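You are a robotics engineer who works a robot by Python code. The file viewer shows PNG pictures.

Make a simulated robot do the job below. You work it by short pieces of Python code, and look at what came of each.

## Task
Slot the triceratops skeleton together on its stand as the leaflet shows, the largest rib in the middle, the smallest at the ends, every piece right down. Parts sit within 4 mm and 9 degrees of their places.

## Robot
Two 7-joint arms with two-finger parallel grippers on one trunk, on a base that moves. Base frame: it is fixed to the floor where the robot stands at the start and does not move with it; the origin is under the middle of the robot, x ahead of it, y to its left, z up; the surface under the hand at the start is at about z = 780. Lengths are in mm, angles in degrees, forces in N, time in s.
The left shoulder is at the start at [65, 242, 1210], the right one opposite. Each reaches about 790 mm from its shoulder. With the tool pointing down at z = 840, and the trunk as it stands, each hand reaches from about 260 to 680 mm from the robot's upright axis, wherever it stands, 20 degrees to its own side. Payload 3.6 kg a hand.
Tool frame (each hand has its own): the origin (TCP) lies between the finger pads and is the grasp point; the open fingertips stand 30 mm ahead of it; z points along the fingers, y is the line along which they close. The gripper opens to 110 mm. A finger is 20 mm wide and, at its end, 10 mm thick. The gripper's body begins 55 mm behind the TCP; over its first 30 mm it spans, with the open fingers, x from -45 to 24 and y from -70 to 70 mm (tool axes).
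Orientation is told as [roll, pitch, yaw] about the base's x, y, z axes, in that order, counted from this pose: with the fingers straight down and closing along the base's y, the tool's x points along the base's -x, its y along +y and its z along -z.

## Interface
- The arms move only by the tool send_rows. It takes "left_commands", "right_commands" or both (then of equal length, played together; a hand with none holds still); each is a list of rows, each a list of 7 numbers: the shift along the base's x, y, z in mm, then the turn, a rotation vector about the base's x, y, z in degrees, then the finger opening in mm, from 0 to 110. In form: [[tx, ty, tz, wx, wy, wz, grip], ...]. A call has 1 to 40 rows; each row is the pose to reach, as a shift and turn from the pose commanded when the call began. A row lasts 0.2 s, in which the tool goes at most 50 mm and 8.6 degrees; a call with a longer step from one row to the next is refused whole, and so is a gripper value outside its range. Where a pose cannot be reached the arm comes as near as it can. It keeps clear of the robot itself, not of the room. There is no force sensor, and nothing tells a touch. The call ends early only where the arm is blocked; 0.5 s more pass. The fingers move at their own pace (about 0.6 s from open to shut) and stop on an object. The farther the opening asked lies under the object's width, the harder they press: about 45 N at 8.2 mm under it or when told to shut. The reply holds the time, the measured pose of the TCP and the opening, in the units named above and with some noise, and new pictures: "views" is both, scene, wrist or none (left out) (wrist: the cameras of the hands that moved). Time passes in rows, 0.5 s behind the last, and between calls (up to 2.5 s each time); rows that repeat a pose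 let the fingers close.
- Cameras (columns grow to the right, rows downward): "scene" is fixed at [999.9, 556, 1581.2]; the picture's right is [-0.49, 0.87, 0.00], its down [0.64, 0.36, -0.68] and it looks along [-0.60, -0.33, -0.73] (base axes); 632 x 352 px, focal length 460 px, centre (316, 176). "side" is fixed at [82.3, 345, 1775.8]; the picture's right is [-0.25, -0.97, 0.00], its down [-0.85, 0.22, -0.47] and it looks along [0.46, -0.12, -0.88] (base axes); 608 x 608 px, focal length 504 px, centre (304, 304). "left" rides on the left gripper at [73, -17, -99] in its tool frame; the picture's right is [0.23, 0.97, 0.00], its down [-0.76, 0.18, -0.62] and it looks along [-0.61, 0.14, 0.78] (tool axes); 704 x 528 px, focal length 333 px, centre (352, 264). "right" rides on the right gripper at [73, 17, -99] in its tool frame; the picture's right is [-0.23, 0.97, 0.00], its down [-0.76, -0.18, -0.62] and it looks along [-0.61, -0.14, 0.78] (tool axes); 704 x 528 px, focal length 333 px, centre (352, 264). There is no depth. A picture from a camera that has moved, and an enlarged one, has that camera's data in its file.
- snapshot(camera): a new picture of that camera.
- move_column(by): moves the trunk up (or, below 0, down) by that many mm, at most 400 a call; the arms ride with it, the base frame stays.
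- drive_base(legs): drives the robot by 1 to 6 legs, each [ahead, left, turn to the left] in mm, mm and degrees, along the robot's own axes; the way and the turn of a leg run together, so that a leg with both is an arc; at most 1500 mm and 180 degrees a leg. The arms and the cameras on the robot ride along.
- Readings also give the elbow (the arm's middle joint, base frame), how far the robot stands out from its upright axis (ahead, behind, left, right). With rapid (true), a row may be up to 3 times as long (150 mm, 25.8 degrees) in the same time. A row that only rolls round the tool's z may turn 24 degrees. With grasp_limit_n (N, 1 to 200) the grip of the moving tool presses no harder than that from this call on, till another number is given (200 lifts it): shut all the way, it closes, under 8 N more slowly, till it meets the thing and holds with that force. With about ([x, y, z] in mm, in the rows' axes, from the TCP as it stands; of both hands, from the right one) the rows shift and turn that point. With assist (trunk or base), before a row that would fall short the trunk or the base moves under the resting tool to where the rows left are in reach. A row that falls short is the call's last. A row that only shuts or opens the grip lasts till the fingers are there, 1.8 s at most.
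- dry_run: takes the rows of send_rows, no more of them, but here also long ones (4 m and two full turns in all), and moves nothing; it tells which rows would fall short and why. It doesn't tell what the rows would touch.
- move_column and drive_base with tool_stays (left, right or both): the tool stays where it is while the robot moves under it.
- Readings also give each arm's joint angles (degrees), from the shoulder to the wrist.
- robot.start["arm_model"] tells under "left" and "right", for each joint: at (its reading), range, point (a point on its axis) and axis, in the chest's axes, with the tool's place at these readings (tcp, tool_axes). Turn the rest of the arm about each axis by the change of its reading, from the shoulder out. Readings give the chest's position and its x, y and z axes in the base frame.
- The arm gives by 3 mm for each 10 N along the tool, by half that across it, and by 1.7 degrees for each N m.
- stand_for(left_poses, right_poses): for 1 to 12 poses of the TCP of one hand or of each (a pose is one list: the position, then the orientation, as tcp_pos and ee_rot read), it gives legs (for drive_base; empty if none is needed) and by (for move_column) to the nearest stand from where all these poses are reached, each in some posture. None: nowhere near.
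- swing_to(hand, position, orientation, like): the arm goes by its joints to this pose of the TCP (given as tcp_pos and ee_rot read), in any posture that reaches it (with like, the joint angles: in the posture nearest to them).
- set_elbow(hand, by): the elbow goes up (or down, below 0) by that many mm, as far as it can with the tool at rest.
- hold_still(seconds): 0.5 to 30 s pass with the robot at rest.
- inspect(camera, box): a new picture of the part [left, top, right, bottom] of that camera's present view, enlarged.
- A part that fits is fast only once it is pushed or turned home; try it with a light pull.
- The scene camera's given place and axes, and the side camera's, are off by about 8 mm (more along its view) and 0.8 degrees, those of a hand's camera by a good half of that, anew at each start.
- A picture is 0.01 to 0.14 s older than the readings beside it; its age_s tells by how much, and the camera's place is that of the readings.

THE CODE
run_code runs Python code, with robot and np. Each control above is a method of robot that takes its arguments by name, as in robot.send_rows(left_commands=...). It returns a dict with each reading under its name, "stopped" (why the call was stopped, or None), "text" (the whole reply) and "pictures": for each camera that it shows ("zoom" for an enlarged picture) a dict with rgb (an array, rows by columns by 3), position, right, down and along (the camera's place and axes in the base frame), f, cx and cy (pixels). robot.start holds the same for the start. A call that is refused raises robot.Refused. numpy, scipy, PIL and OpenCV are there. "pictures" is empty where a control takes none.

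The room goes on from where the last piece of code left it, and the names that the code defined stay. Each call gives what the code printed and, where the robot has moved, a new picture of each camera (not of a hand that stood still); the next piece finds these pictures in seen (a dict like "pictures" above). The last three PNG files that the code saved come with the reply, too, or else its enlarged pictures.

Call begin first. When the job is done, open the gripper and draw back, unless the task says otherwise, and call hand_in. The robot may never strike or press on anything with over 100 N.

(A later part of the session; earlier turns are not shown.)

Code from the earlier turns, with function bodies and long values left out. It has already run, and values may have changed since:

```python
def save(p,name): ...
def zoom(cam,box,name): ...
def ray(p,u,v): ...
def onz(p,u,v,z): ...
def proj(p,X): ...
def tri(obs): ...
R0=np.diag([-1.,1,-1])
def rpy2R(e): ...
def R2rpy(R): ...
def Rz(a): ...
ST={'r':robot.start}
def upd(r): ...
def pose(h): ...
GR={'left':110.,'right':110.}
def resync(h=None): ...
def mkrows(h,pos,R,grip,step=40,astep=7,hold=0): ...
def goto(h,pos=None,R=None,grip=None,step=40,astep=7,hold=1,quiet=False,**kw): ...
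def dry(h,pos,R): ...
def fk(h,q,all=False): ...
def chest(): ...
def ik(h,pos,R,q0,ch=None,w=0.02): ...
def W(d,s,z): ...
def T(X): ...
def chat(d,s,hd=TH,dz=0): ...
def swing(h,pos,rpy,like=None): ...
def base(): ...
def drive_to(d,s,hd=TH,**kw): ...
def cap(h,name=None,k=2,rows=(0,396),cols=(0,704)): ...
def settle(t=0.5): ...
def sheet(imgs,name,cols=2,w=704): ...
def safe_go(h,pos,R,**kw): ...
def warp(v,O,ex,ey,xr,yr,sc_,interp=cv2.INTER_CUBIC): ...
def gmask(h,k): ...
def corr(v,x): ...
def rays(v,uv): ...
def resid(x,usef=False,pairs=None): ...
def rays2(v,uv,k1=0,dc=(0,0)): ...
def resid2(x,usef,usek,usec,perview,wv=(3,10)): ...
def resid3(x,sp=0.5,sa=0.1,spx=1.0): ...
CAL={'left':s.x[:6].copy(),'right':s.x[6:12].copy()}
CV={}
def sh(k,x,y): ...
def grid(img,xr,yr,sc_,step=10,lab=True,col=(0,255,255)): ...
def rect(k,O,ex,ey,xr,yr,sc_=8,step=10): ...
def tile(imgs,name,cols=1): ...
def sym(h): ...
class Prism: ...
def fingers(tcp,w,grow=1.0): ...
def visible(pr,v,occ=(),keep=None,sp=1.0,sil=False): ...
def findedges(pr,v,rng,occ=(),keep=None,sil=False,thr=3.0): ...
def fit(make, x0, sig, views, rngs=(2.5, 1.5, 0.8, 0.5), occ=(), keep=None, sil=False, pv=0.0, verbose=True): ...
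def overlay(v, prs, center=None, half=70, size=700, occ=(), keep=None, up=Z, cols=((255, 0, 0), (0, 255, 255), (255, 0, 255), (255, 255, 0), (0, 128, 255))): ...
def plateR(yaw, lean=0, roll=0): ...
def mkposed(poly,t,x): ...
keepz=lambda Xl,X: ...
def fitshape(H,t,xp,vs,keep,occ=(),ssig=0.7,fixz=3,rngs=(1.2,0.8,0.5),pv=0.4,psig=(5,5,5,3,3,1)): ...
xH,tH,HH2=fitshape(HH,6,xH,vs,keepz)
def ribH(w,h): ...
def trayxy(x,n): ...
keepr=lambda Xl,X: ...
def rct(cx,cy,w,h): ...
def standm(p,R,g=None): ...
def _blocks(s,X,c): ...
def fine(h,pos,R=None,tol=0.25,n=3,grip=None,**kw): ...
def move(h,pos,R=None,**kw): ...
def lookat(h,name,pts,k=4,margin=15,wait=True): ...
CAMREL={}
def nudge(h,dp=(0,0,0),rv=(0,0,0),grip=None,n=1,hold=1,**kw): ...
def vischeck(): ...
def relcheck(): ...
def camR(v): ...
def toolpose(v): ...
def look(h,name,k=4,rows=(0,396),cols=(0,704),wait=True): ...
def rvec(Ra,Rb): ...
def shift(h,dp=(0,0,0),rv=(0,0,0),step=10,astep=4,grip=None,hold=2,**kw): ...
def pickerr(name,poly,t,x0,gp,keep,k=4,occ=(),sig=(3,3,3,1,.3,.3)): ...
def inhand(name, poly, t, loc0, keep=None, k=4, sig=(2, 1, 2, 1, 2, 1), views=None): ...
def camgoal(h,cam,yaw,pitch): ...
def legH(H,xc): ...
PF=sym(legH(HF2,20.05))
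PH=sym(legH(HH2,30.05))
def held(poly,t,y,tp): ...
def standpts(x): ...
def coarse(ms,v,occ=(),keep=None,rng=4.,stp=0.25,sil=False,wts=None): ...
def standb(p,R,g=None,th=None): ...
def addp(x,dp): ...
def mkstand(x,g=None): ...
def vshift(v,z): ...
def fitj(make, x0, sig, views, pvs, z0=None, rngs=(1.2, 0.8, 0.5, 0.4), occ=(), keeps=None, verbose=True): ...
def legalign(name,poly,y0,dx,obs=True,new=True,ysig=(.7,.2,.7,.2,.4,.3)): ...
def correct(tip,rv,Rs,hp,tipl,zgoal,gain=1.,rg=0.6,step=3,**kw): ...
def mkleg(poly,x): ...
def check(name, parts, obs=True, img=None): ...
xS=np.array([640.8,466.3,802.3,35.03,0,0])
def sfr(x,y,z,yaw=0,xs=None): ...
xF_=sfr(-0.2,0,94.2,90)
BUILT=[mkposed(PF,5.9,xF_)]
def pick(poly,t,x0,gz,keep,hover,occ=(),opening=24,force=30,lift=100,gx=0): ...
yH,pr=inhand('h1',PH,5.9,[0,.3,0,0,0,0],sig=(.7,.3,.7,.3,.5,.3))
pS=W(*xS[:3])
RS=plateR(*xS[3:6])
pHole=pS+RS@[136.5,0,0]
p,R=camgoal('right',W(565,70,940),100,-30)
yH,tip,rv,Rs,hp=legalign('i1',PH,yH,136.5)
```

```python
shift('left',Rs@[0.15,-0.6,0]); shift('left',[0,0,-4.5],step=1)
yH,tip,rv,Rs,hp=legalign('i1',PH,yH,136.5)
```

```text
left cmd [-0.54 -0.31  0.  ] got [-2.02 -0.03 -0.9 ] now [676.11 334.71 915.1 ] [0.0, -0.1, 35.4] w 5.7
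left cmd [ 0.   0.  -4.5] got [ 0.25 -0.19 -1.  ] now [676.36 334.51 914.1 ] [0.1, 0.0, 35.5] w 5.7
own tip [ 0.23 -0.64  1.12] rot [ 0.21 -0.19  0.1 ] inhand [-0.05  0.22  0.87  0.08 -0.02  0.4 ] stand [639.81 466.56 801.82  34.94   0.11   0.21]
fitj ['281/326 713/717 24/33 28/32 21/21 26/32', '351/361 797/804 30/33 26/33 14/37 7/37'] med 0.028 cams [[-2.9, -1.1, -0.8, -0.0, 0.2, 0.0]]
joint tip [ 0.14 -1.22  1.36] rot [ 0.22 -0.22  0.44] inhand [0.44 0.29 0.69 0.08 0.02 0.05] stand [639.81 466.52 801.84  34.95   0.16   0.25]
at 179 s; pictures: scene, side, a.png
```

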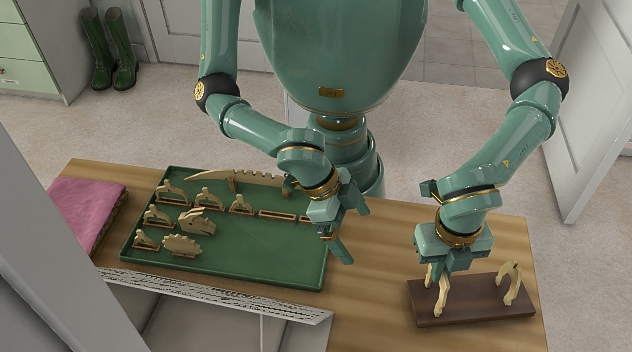

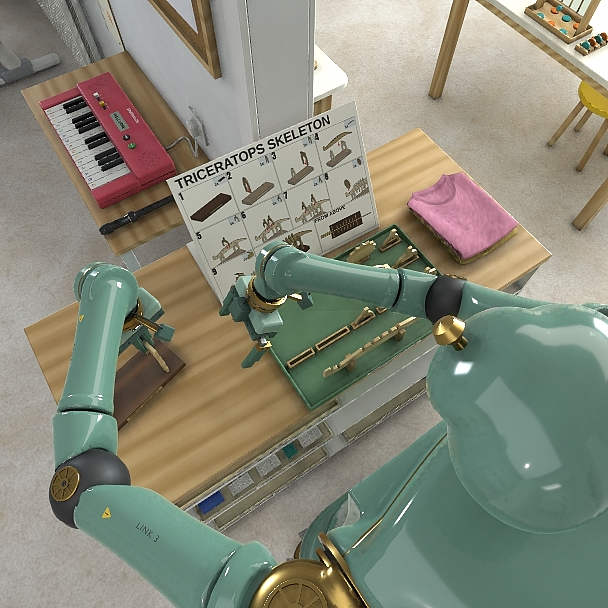

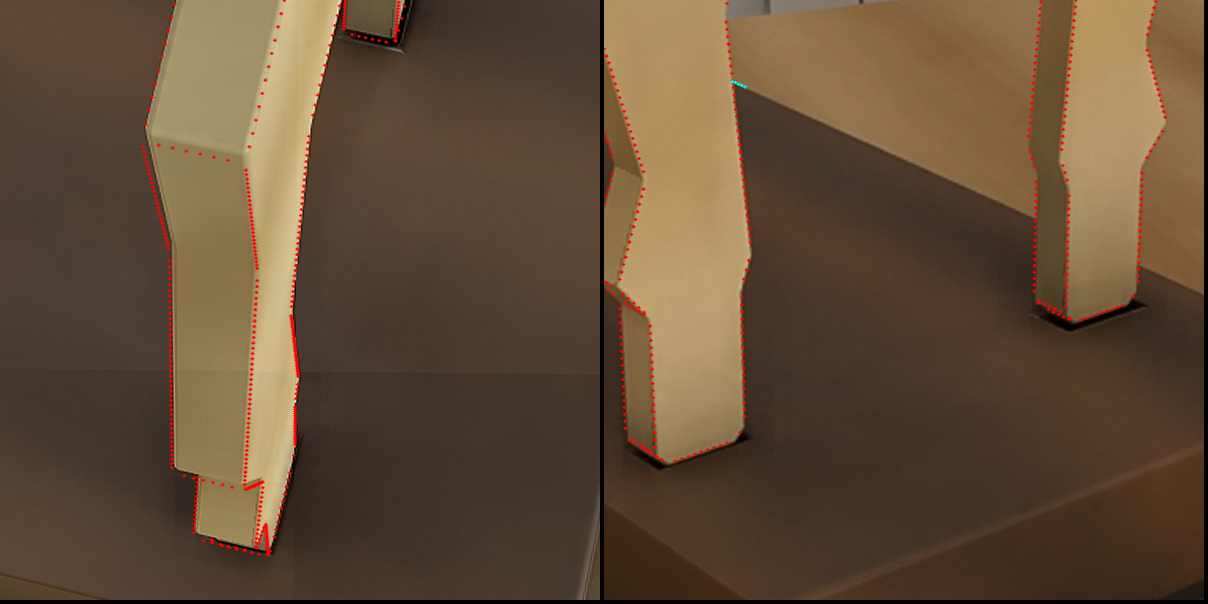

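```python
print(ST['r']['text'])
def vv(v,c,half,size=600): 
    return overlay(v,[],c,half,size)
look('right','z1',k=4,rows=(200,300),cols=(270,400),wait=False)
def zoomat(h,X,name,k=6):
    p,R=pose(h); v0=CAMREL[h]; c=dict(position=p+R@v0[0],right=R@v0[1][:,0],down=R@v0[1][:,1],along=R@v0[1][:,2],f=332.9,cx=352,cy=264)
    u,v_=proj(c,X)[0]; w,hh=704//k//4*4,704//k//4*3; x0=int(np.clip(u-w/2,0,704-w)); y0=int(np.clip(v_-hh/2,0,528-hh))
    pp=robot.inspect(camera=h,box=[x0,y0,x0+w,y0+hh])['pictures']['zoom']; pp=dict(pp); pp['hand']=h; pp=corr(pp,CAL[h]); CV[name]=pp; return pp
ims=[]
for h in ('left','right'):
    for y in (-30,30):
        X=pHole+RS@[0,y,0]; ims.append(vv(zoomat(h,X,'z'),X+[0,0,2],13,380))
tile(ims,'a.png',4)
```

```text
t: 179.0
left_tcp_pos: [526.0, 541.2, 914.1]
left_ee_rot: [0.1, 0.0, 35.5]
left_width: 5.7
left_joint angles: [75.4, 31.6, -70.6, 66.9, 104.9, -108.8, 83.0]
left_elbow: [240.9, 574.4, 1114.5]
right_tcp_pos: [508.2, 362.2, 892.6]
right_ee_rot: [-0.3, -30.0, 100.3]
right_width: 109.9
right_joint angles: [53.8, -0.1, -52.2, 74.4, 78.0, -92.7, -1.0]
right_elbow: [417.8, 3.6, 1011.2]
trunk travel left (down, up): [-326.0, 437.0]
robot x, y, heading: [55.7, 105.6, 19.4]
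stands out: [643.0, 324.0, 456.0, 307.0]
chest position: [98.4, 122.4, 1212.7]
chest axes: [[0.9349, 0.3322, -0.1251], [-0.3349, 0.9423, 0.0001], [0.1179, 0.0418, 0.9921]]
at 179 s; pictures: a.png
```

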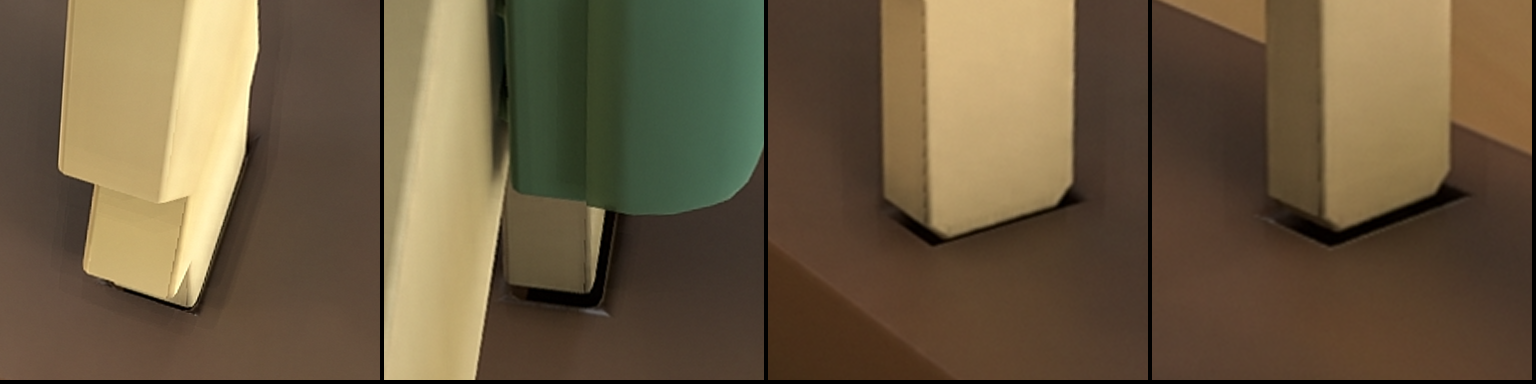

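```python
shift('left',[0,0,4.5],step=2)
shift('left',Rs@[0.35,0.3,0],[0,0,-0.4])
yH,tip,rv,Rs,hp=legalign('i1',PH,[0.1,0.26,0.6,.08,0,.1],136.5)
def four(Xs,name='b.png',half=13):
    ims=[]
    for h in ('left','right'):
        for X in Xs: ims.append(vv(zoomat(h,X,'z'),X+[0,0,2],half,380))
    tile(ims,name,4)
four([pHole+RS@[0,y,0] for y in (-30,30)])
```

```text
left cmd [0.  0.  4.5] got [-0.14 -0.69 -0.3 ] now [676.35 333.88 913.8 ] [0.0, 0.1, 35.2] w 5.7
left cmd [ 0.38 -0.26 -0.  ] got [-0.6  -0.21  0.3 ] now [675.74 333.67 914.1 ] [0.1, 0.0, 34.9] w 5.7
own tip [ 0.17 -0.85  2.27] rot [ 0.43 -0.19 -0.04] inhand [-0.09  0.29  0.64  0.02  0.03  0.05] stand [641.81 467.11 803.23  34.96   0.54   0.23]
fitj ['323/331 715/716 16/24 23/24 23/23 10/32', '369/375 799/807 24/24 24/25 19/40 10/39'] med 0.034 cams [[-0.3, 0.5, 0.4, -0.0, 0.4, 0.0]]
joint tip [ 0.16 -0.88  2.34] rot [ 0.29 -0.32 -0.18] inhand [-0.15  0.28  0.86  0.05  0.06  0.16] stand [641.84 467.05 803.22  34.98   0.42   0.34]
at 181 s; pictures: scene, side, a.png, b.png
```

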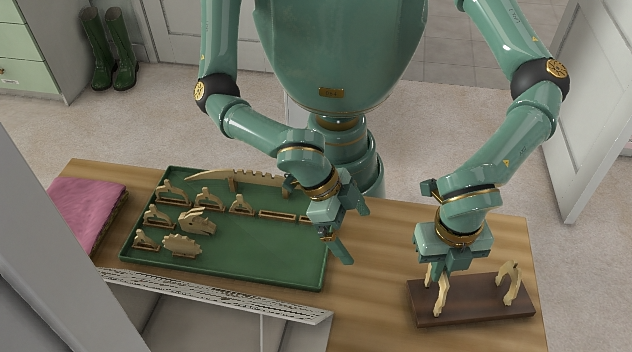

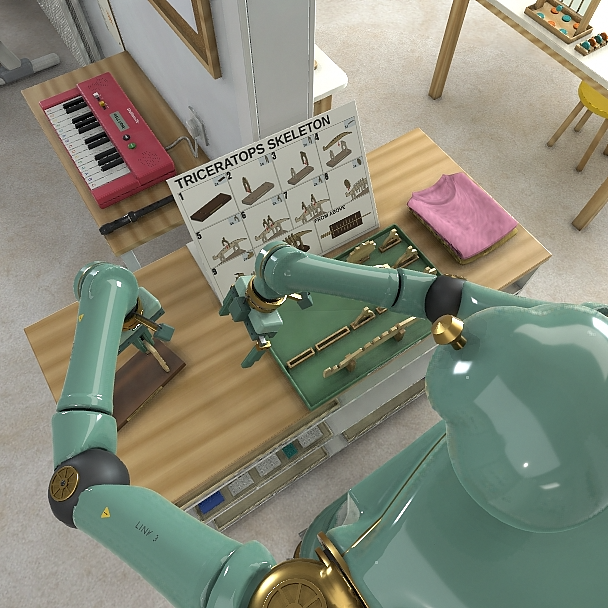

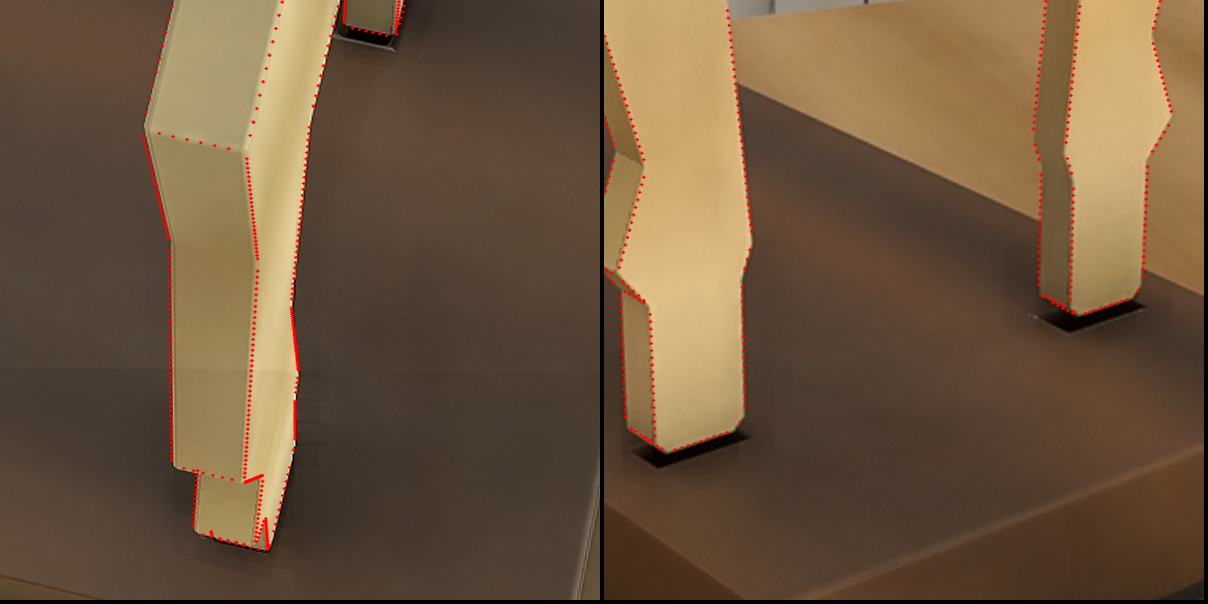

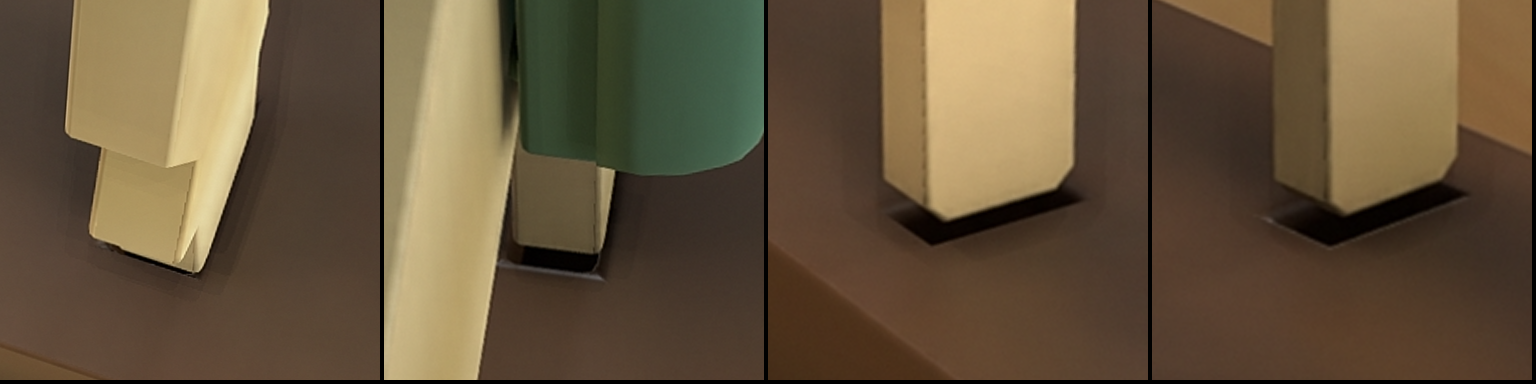

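```python
def path(h,pts,R=None,grip=None,**kw):
    R=np.eye(3) if R is None else R; grip=GR[h] if grip is None else grip
    rows=[list(map(float,np.r_[R@np.array(p[:3],float),(R@np.array(p[3:6],float) if len(p)>3 else np.zeros(3)),grip])) for p in pts]
    p0=pose(h)[0]; r=upd(robot.send_rows(**{h+'_commands':rows},views='none',**kw)); GR[h]=grip; resync(h)
    print('path',r['stopped'],'got',R.T@(pose(h)[0]-p0),'now',T(pose(h)[0]),r[h+'_ee_rot'],r[h+'_width'])
path('left',[(0,.3,-1),(-.2,.3,-2),(-.2,.3,-2.8),(-.9,.3,-2.8),(-.9,.3,-2.8),(-.2,.3,-3),(.4,.3,-3),(.4,.3,-3),(-.15,.3,-3.2),(-.15,.3,-3.2)],RS)
four([pHole+RS@[0,y,0] for y in (-30,30)])
```

```text
path None got [ 0.24  1.91 -0.5 ] now [677.81 334.11 913.6 ] [-0.1, -0.1, 35.1] 5.7
at 183 s; pictures: scene, side, b.png
```

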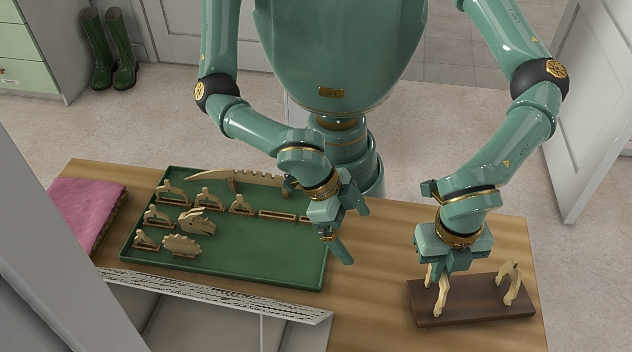

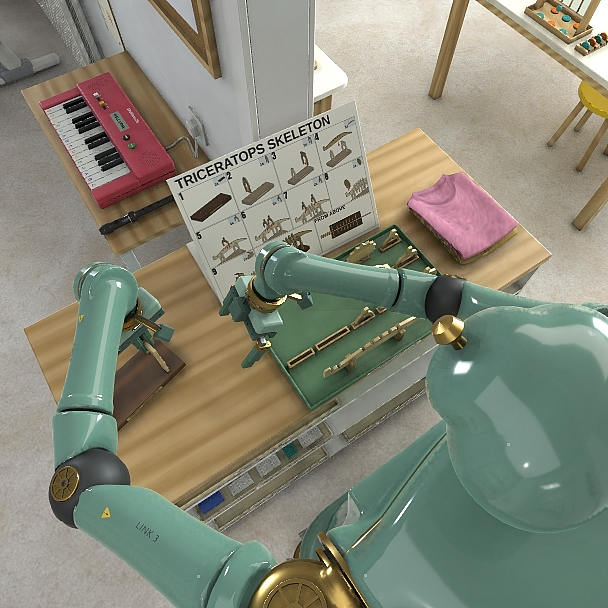

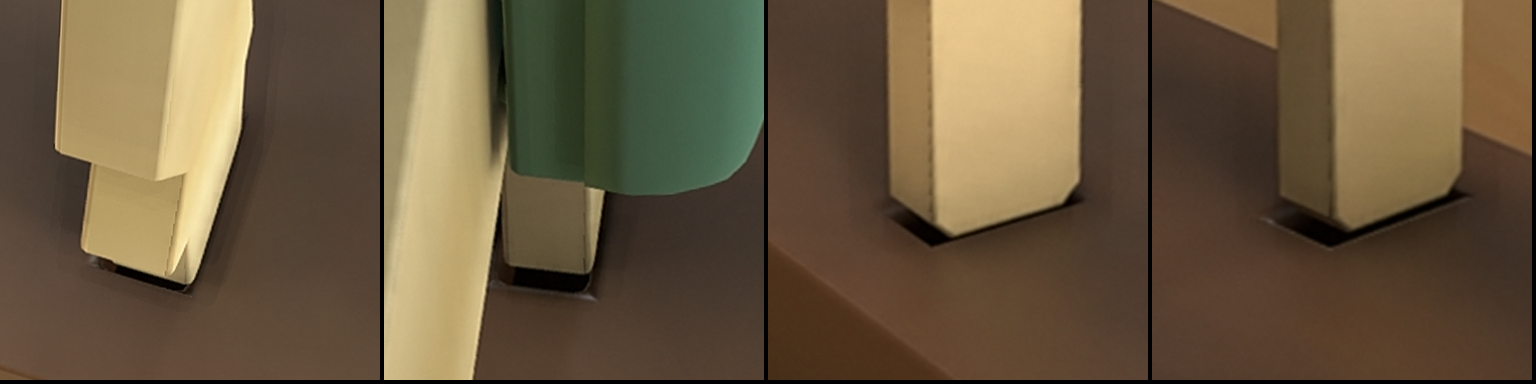

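```python
path('left',[(-.4,0,.3),(-.8,0,.3),(-1.1,0,.3),(-1.4,0,.3),(-1.4,0,.3),(-1.4,0,.3)],RS)
four([pHole+RS@[0,y,0] for y in (-30,30)])
```

```text
path None got [-0.39 -0.21  0.  ] now [677.5  334.43 913.6 ] [-0.2, -0.1, 35.0] 5.7
at 185 s; pictures: scene, side, b.png
```

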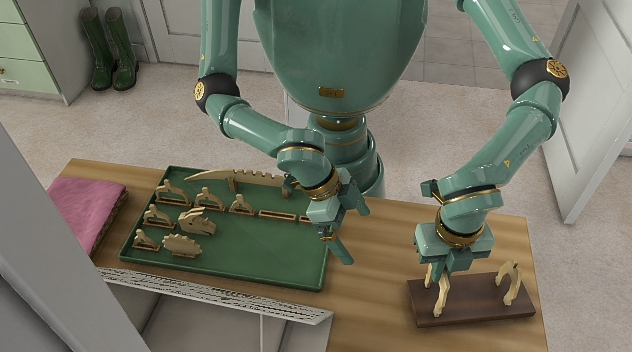

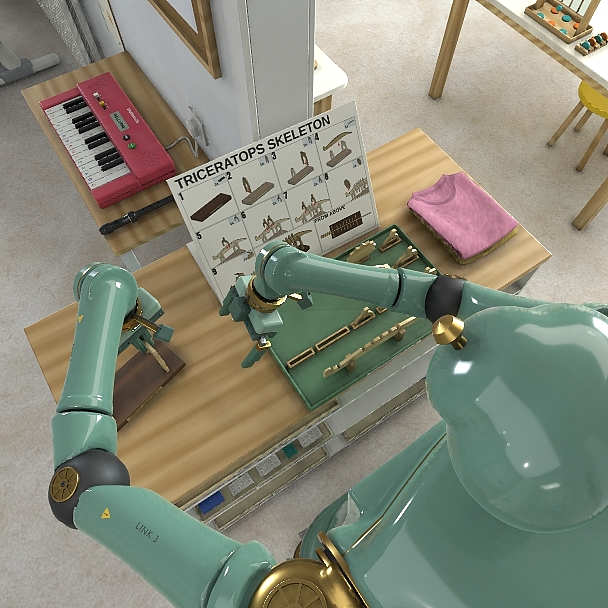

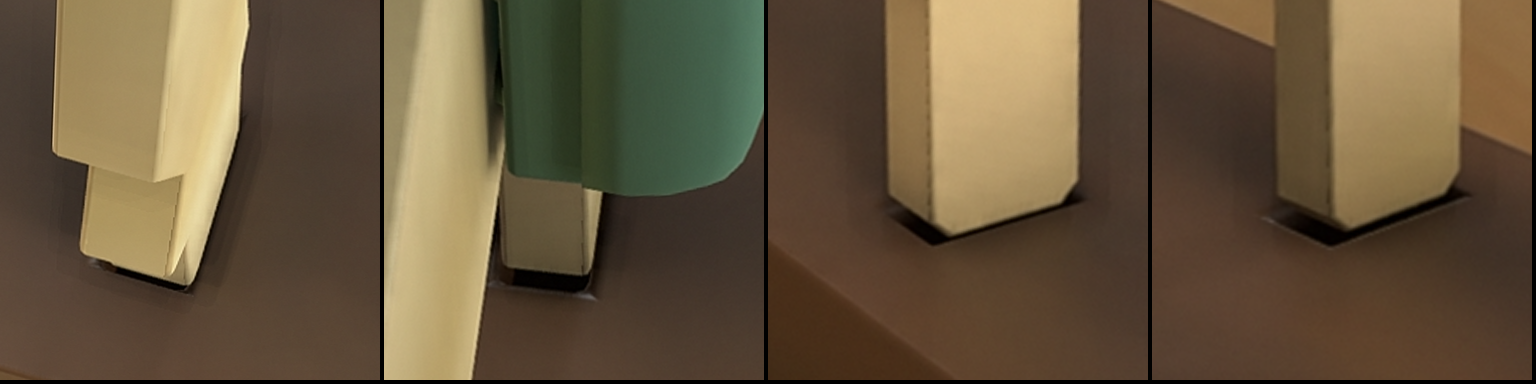

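```python
path('left',[(-.3,0,.3),(-.6,0,.5),(-.8,0,.6),(-.8,0,.6),(-.8,0,.6)],RS)
four([pHole+RS@[0,y,0] for y in (-30,30)])
```

```text
path None got [-2.26 -0.61  0.  ] now [676.3  336.44 913.6 ] [-0.3, 0.1, 35.0] 5.7
at 186 s; pictures: scene, side, b.png
```

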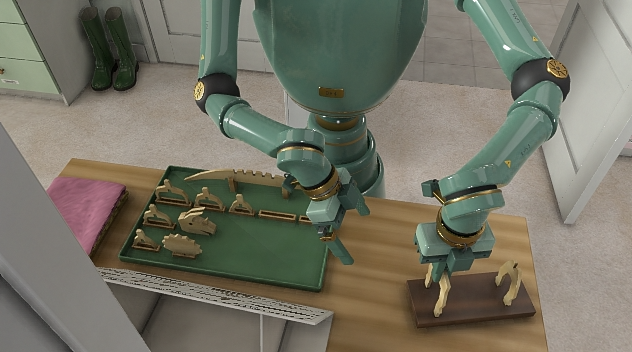

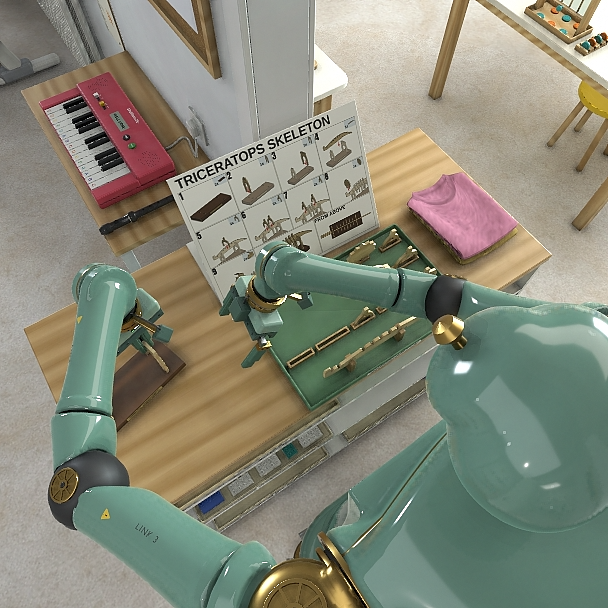

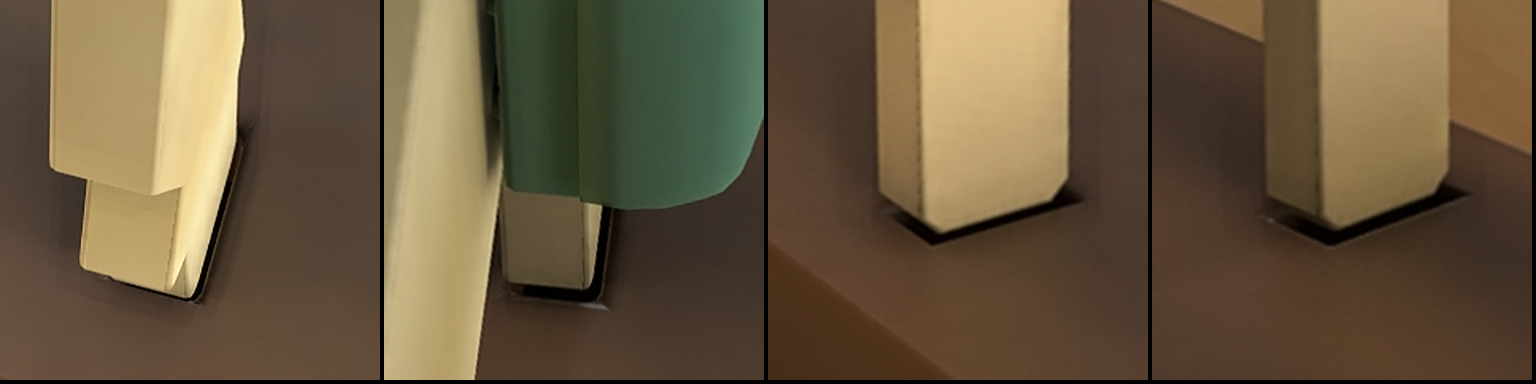

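```python
def sig_img(X):
    p=zoomat('right',X,'z'); return vv(p,X+[0,0,8],16,256).astype(float).mean(2)
Xn=pHole+RS@[0,-30,0]
path('left',[(0,0,-1),(0,0,-2),(0,0,-2)],RS)
z0=pose('left')[0][2]; tot=0
for i in range(7):
    path('left',[(.25,0,0),(.5,0,0),(.5,0,0)],RS); tot+=.5
    if pose('left')[0][2]<912.4: break
print(tot)
four([pHole+RS@[0,y,0] for y in (-30,30)])
```

```text
path None got [0. 0. 0.] now [676.3  336.44 913.6 ] [-0.3, 0.0, 35.0] 5.7
path None got [ 0.   0.  -0.1] now [676.3  336.44 913.5 ] [-0.3, 0.0, 35.0] 5.7
path None got [0.5  0.02 0.  ] now [676.45 335.97 913.5 ] [0.0, 0.0, 35.0] 5.7
path None got [0. 0. 0.] now [676.45 335.97 913.5 ] [0.0, 0.0, 35.0] 5.7
path None got [0.2  0.11 0.  ] now [676.6  335.81 913.5 ] [0.0, 0.0, 35.0] 5.7
path None got [ 0.72 -0.02  1.  ] now [676.78 335.11 914.5 ] [0.3, 0.0, 35.0] 5.7
path None got [0.06 0.08 0.  ] now [676.87 335.07 914.5 ] [0.3, 0.0, 35.0] 5.7
path None got [0. 0. 0.] now [676.87 335.07 914.5 ] [0.3, -0.1, 35.0] 5.7
3.5
at 191 s; pictures: scene, side, b.png
```

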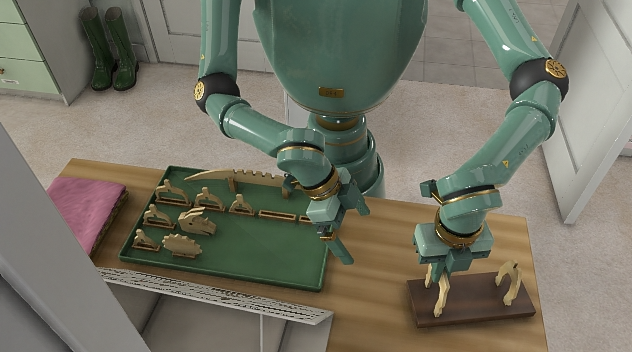

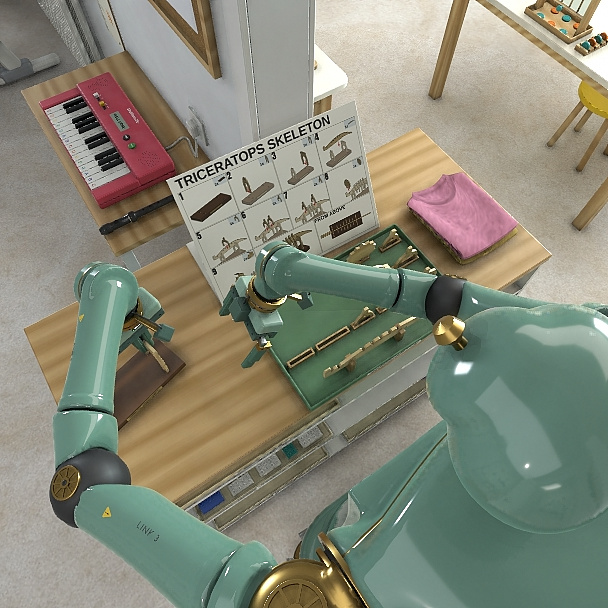

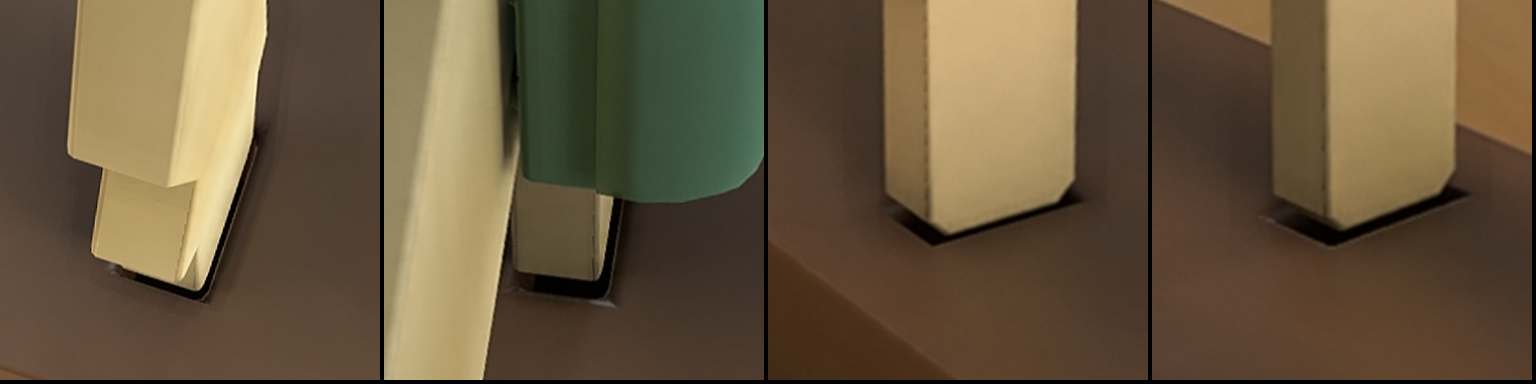

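```python
path('left',[(-1,0,.5),(-2.3,0,1),(-2.6,0,2.5),(-2.6,0,4),(-2.6,0,5.5),(-2.6,0,5.5)],RS)
_os=Prism.samples
def _samples(s,c,sp=1.0,sil=False):
    if s.t>=0.5: return _os(s,c,sp,sil)
    n=len(s.poly); V=s.verts(); out=[]; cl=s.l(c)[[0,2]]; big=np.ptp(s.poly[:,0])>50; ctr=s.poly.mean(0); hgt=abs(s.l(c)[1])
    for i in range(n):
        a,b=i,(i+1)%n; Ln=np.linalg.norm(V[a]-V[b]); mid=(s.poly[a]+s.poly[b])/2; nr=(mid-ctr)/np.linalg.norm(mid-ctr); dd=(cl-mid)@nr
        if big and -3<dd and dd*18/hgt<9: continue     # side face seen too flat
        if (not big) and dd<0 and False: continue
        m=max(1,int((Ln-1.2)/(sp*(2.5 if big else 0.3))))
        for u in (0.6+(np.arange(m)+.5)/m*(Ln-1.2))/Ln: out.append((a,b,u))
    return np.array(out)
Prism.samples=_samples
vs=['C1','C2','C3','k1','k1r']; z0=[]
for k in vs: z0+=[*-coarse(mkstand(xS),k,occ=BUILT if k[0]=='k' else [],rng=3),0,0,0]
g0=[48,220,90,136.3,20.05,30.1,6.7,12.8]
for k in ('k1','k1r'): CV[k]['occ']=list(CV[k].get('occ',[]))+BUILT
x,vs_=fitj(lambda x:mkstand(x[:6],x[6:]),np.r_[xS,g0],[2,2,2,1,1e-3,1e-3,1,1e-3,.3,1,.5,.5,.5,.5],vs,[(.8,.12)]*4+[(1.5,.25)],z0=np.r_[xS,g0,z0]); print(x)
tile([overlay(v_,mkstand(x[:6],x[6:]),W(*x[:3])+RS@c,9,300) for v_ in vs_ for c in ([0,-20,0],[136,-30,0],[136,30,0])],'a.png',5)
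```

```text
path None got [-1.02  0.47  1.5 ] now [677.05 336.18 916.  ] [0.0, 0.0, 35.0] 5.7
fitj ['116/118 110/112 110/112 112/112 112/112', '153/181 112/112 101/101 112/112 36/55', '234/234 111/112 104/112 102/107 107/108', '141/151 47/53 39/40 112/112 112/112', '207/208 56/61 54/62 112/112 60/112'] med 0.052 cams [[-0.2, -0.0, -0.3, 0.0, -0.0, -0.0], [0.4, 0.2, 0.6, -0.0, -0.1, -0.1], [-0.4, -0.2, -0.6, -0.1, 0.1, 0.0], [-0.1, -0.2, 0.2, 0.1, 0.0, 0.0], [0.7, 0.8, 0.0, 0.0, 0.2, 0.1]]
[641.16 466.36 802.62  34.95   0.     0.    47.91 220.    89.41 136.47  20.05  30.02   6.84  12.83]
at 193 s; pictures: scene, left, side, a.png
```

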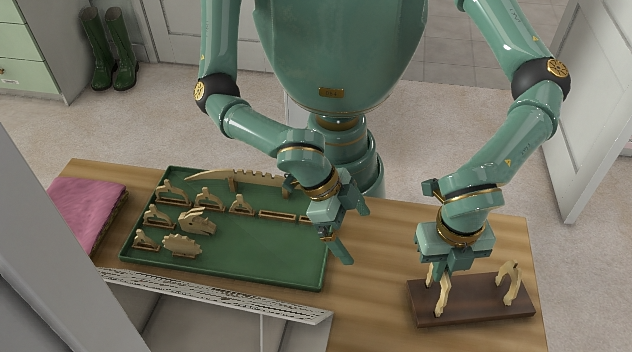

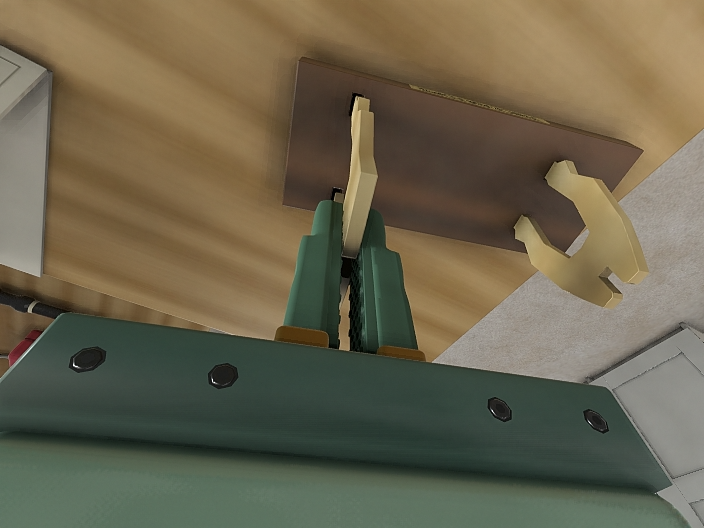

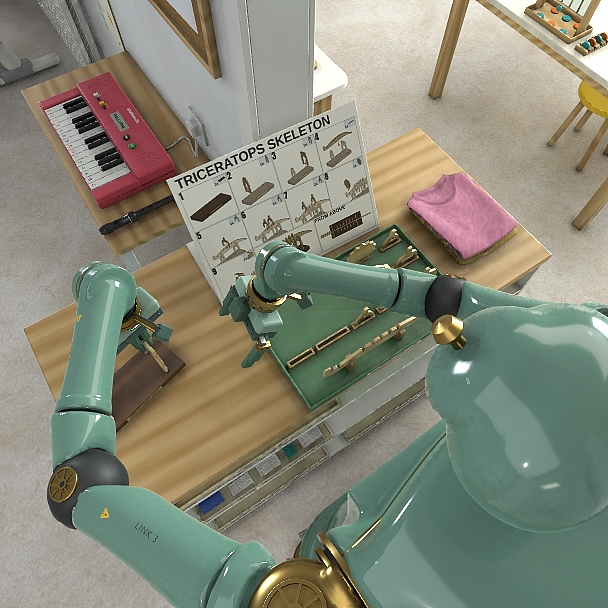

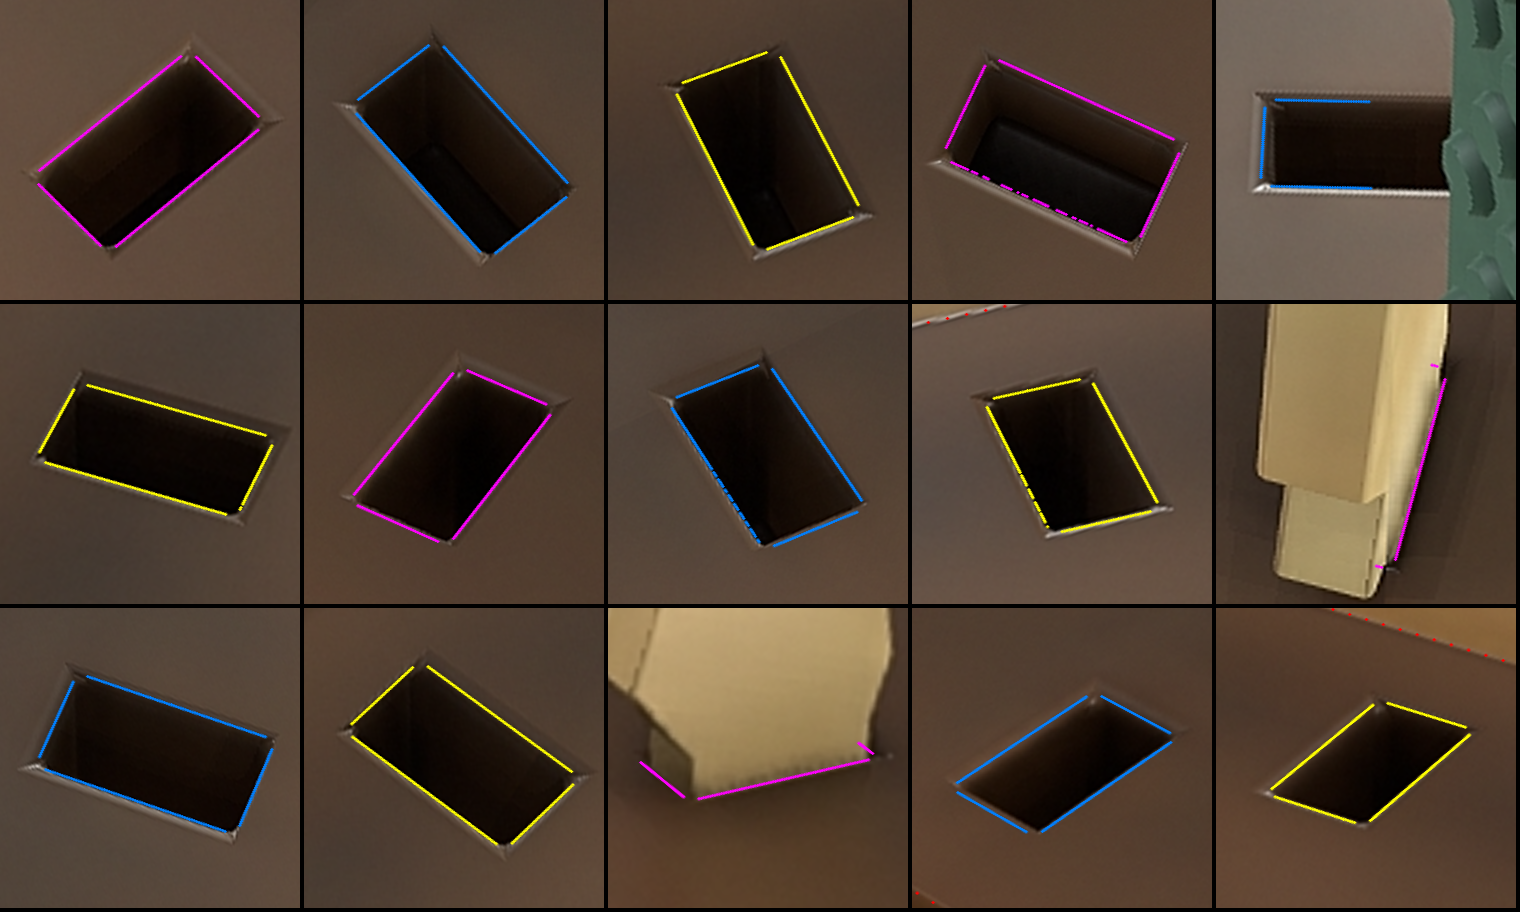

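```python
SG=list(x[6:]); xS=x[:6].copy(); pS=W(*xS[:3]); RS=plateR(*xS[3:6]); pHole=pS+RS@[136.47,0,0]
yH,tip,rv,Rs,hp=legalign('i1',PH,[0.0,0.27,0.6,.07,0,.15],136.47)
four([pHole+RS@[0,y,0] for y in (-30,30)])
```

```text
own tip [-0.98  0.07  3.44] rot [ 0.1  -0.41 -0.32] inhand [-0.06  0.24  0.76  0.16  0.02  0.28] stand [640.19 466.93 803.06  35.1    0.12   0.25]
fitj ['309/330 95/112 49/60 45/48 34/36 58/60', '355/360 199/201 56/59 45/59 78/112 67/112'] med 0.065 cams [[-0.3, -0.6, -0.5, 0.1, 0.2, 0.3]]
joint tip [-1.13  0.2   3.57] rot [ 0.07 -0.2   0.1 ] inhand [ 0.    0.28  0.37  0.08 -0.   -0.09] stand [640.18 466.96 802.99  35.04   0.06   0.11]
at 194 s; pictures: scene, side, a.png, b.png
```

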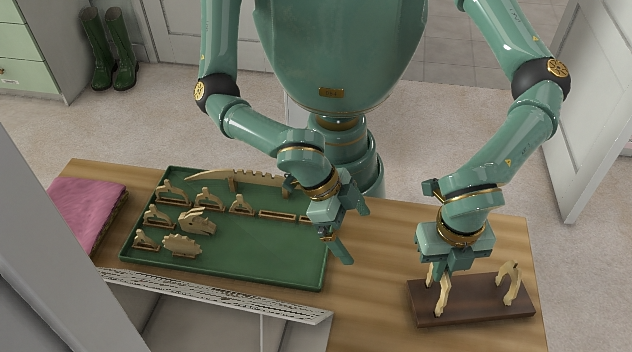

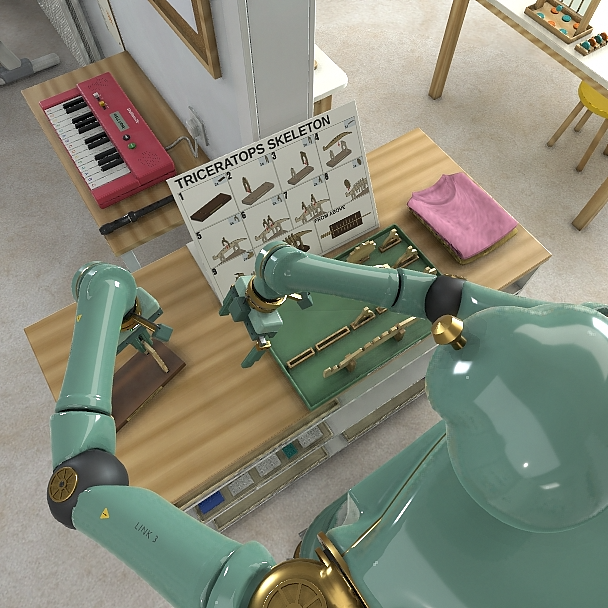

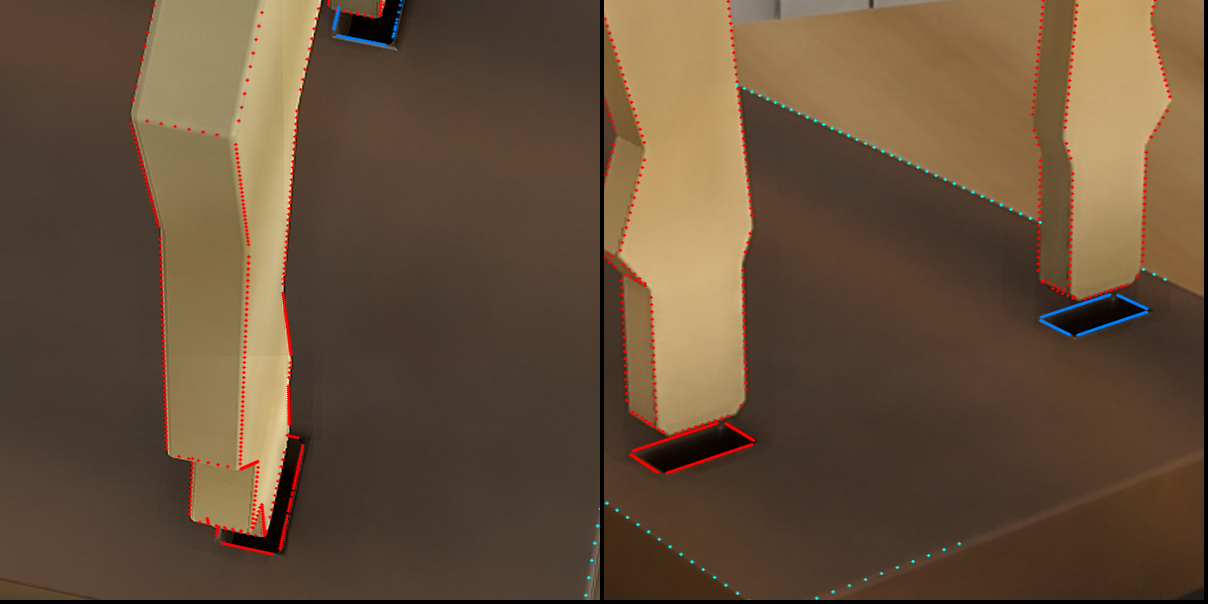

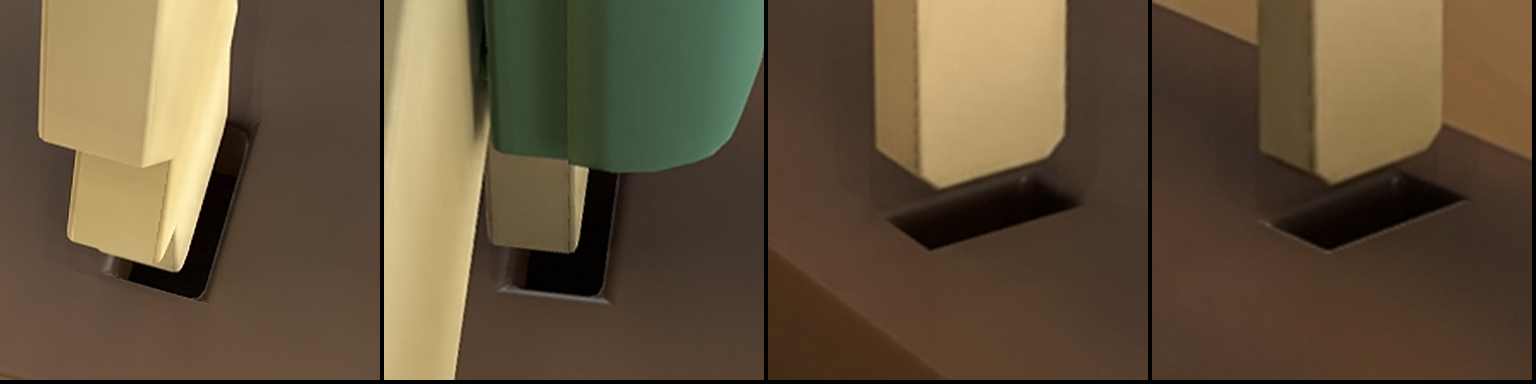

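```python
y0H=[0.0,0.27,0.5,.08,0,.05]
for i in range(4):
    if abs(tip[0])<0.2 and tip[2]<1.6: break
    dz=-min(1.3,max(0,tip[2]-0.9))
    path('left',[(-tip[0]*.85,-tip[1]*.5,dz/2),(-tip[0]*.85,-tip[1]*.5,dz),(-tip[0]*.85,-tip[1]*.5,dz)],RS)
    yH,tip,rv,Rs,hp=legalign('i1',PH,y0H,136.47)
four([pHole+RS@[0,y,0] for y in (-30,30)])
```

```text
path None got [ 0.11 -0.2  -1.4 ] now [676.95 335.89 914.6 ] [0.0, 0.0, 34.9] 5.7
own tip [ 0.47 -0.1   2.1 ] rot [-0.11 -0.18  0.04] inhand [-0.07  0.27  0.52  0.08  0.07 -0.  ] stand [640.47 466.41 802.58  34.93  -0.05   0.02]
fitj ['319/331 60/112 56/60 46/53 42/51 55/58', '370/373 198/199 58/60 48/60 71/81 55/78'] med 0.058 cams [[-0.6, -1.0, 0.1, -0.0, 0.2, 0.2]]
joint tip [ 0.35 -0.    1.91] rot [ 0.01 -0.14  0.2 ] inhand [-0.02  0.32  0.53  0.07  0.02 -0.13] stand [640.5  466.36 802.66  34.9    0.03  -0.03]
path None got [ 0.84  0.15 -1.5 ] now [677.26 335.26 913.  ] [0.0, 0.1, 35.0] 5.7
own tip [ 0.64 -1.12  2.32] rot [ 0.03 -0.43 -0.22] inhand [-0.08  0.24  0.58  0.08  0.06  0.11] stand [641.27 467.31 800.99  35.16   0.08   0.3 ]
fitj ['310/317 58/112 57/60 48/57 39/46 56/56', '343/350 198/199 59/61 51/62 65/75 52/74'] med 0.061 cams [[0.2, -0.3, -1.1, -0.0, 0.2, 0.2]]
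joint tip [ 0.33 -0.49  1.41] rot [-0.   -0.08  0.18] inhand [-0.    0.3   0.43  0.05  0.03 -0.1 ] stand [641.15 467.05 801.3   34.97   0.02  -0.01]
path None got [-0.81 -0.29  0.3 ] now [676.76 335.96 913.3 ] [-0.1, 0.1, 35.0] 5.7
own tip [-1.42  0.15  0.67] rot [ 0.   -0.2   0.01] inhand [-0.08  0.26  0.6   0.07  0.06  0.06] stand [640.79 467.77 802.09  34.97   0.02   0.1 ]
fitj ['306/317 112/112 16/21 7/10 41/43 61/64', '347/351 197/198 18/21 8/22 67/75 67/74'] med 0.078 cams [[-1.7, 0.3, -0.9, 0.1, 0.0, 0.1]]
joint tip [-1.38  0.53  0.43] rot [ 0.07 -0.09 -0.04] inhand [ 0.03  0.22  0.41  0.08 -0.06  0.17] stand [640.68 467.7  802.23  34.91  -0.04  -0.02]
path None got [ 1.06 -1.11  0.  ] now [675.89 334.68 913.2 ] [0.1, 0.0, 35.0] 5.7
own tip [-0.43 -0.74  1.39] rot [-0.02 -0.08 -0.2 ] inhand [-0.13  0.25  0.75  0.05  0.08  0.18] stand [640.21 468.09 801.05  35.04   0.08   0.13]
fitj ['306/317 111/111 16/24 10/13 35/37 51/52', '342/351 197/199 19/24 9/23 69/74 63/74'] med 0.071 cams [[-1.8, 0.4, -1.3, -0.0, 0.1, 0.2]]
joint tip [-0.46 -0.24  0.84] rot [-0.01  0.08 -0.06] inhand [-0.06  0.29  0.76  0.05 -0.03  0.11] stand [640.05 468.04 801.22  34.96  -0.02  -0.03]
at 198 s; pictures: scene, side, a.png, b.png
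```

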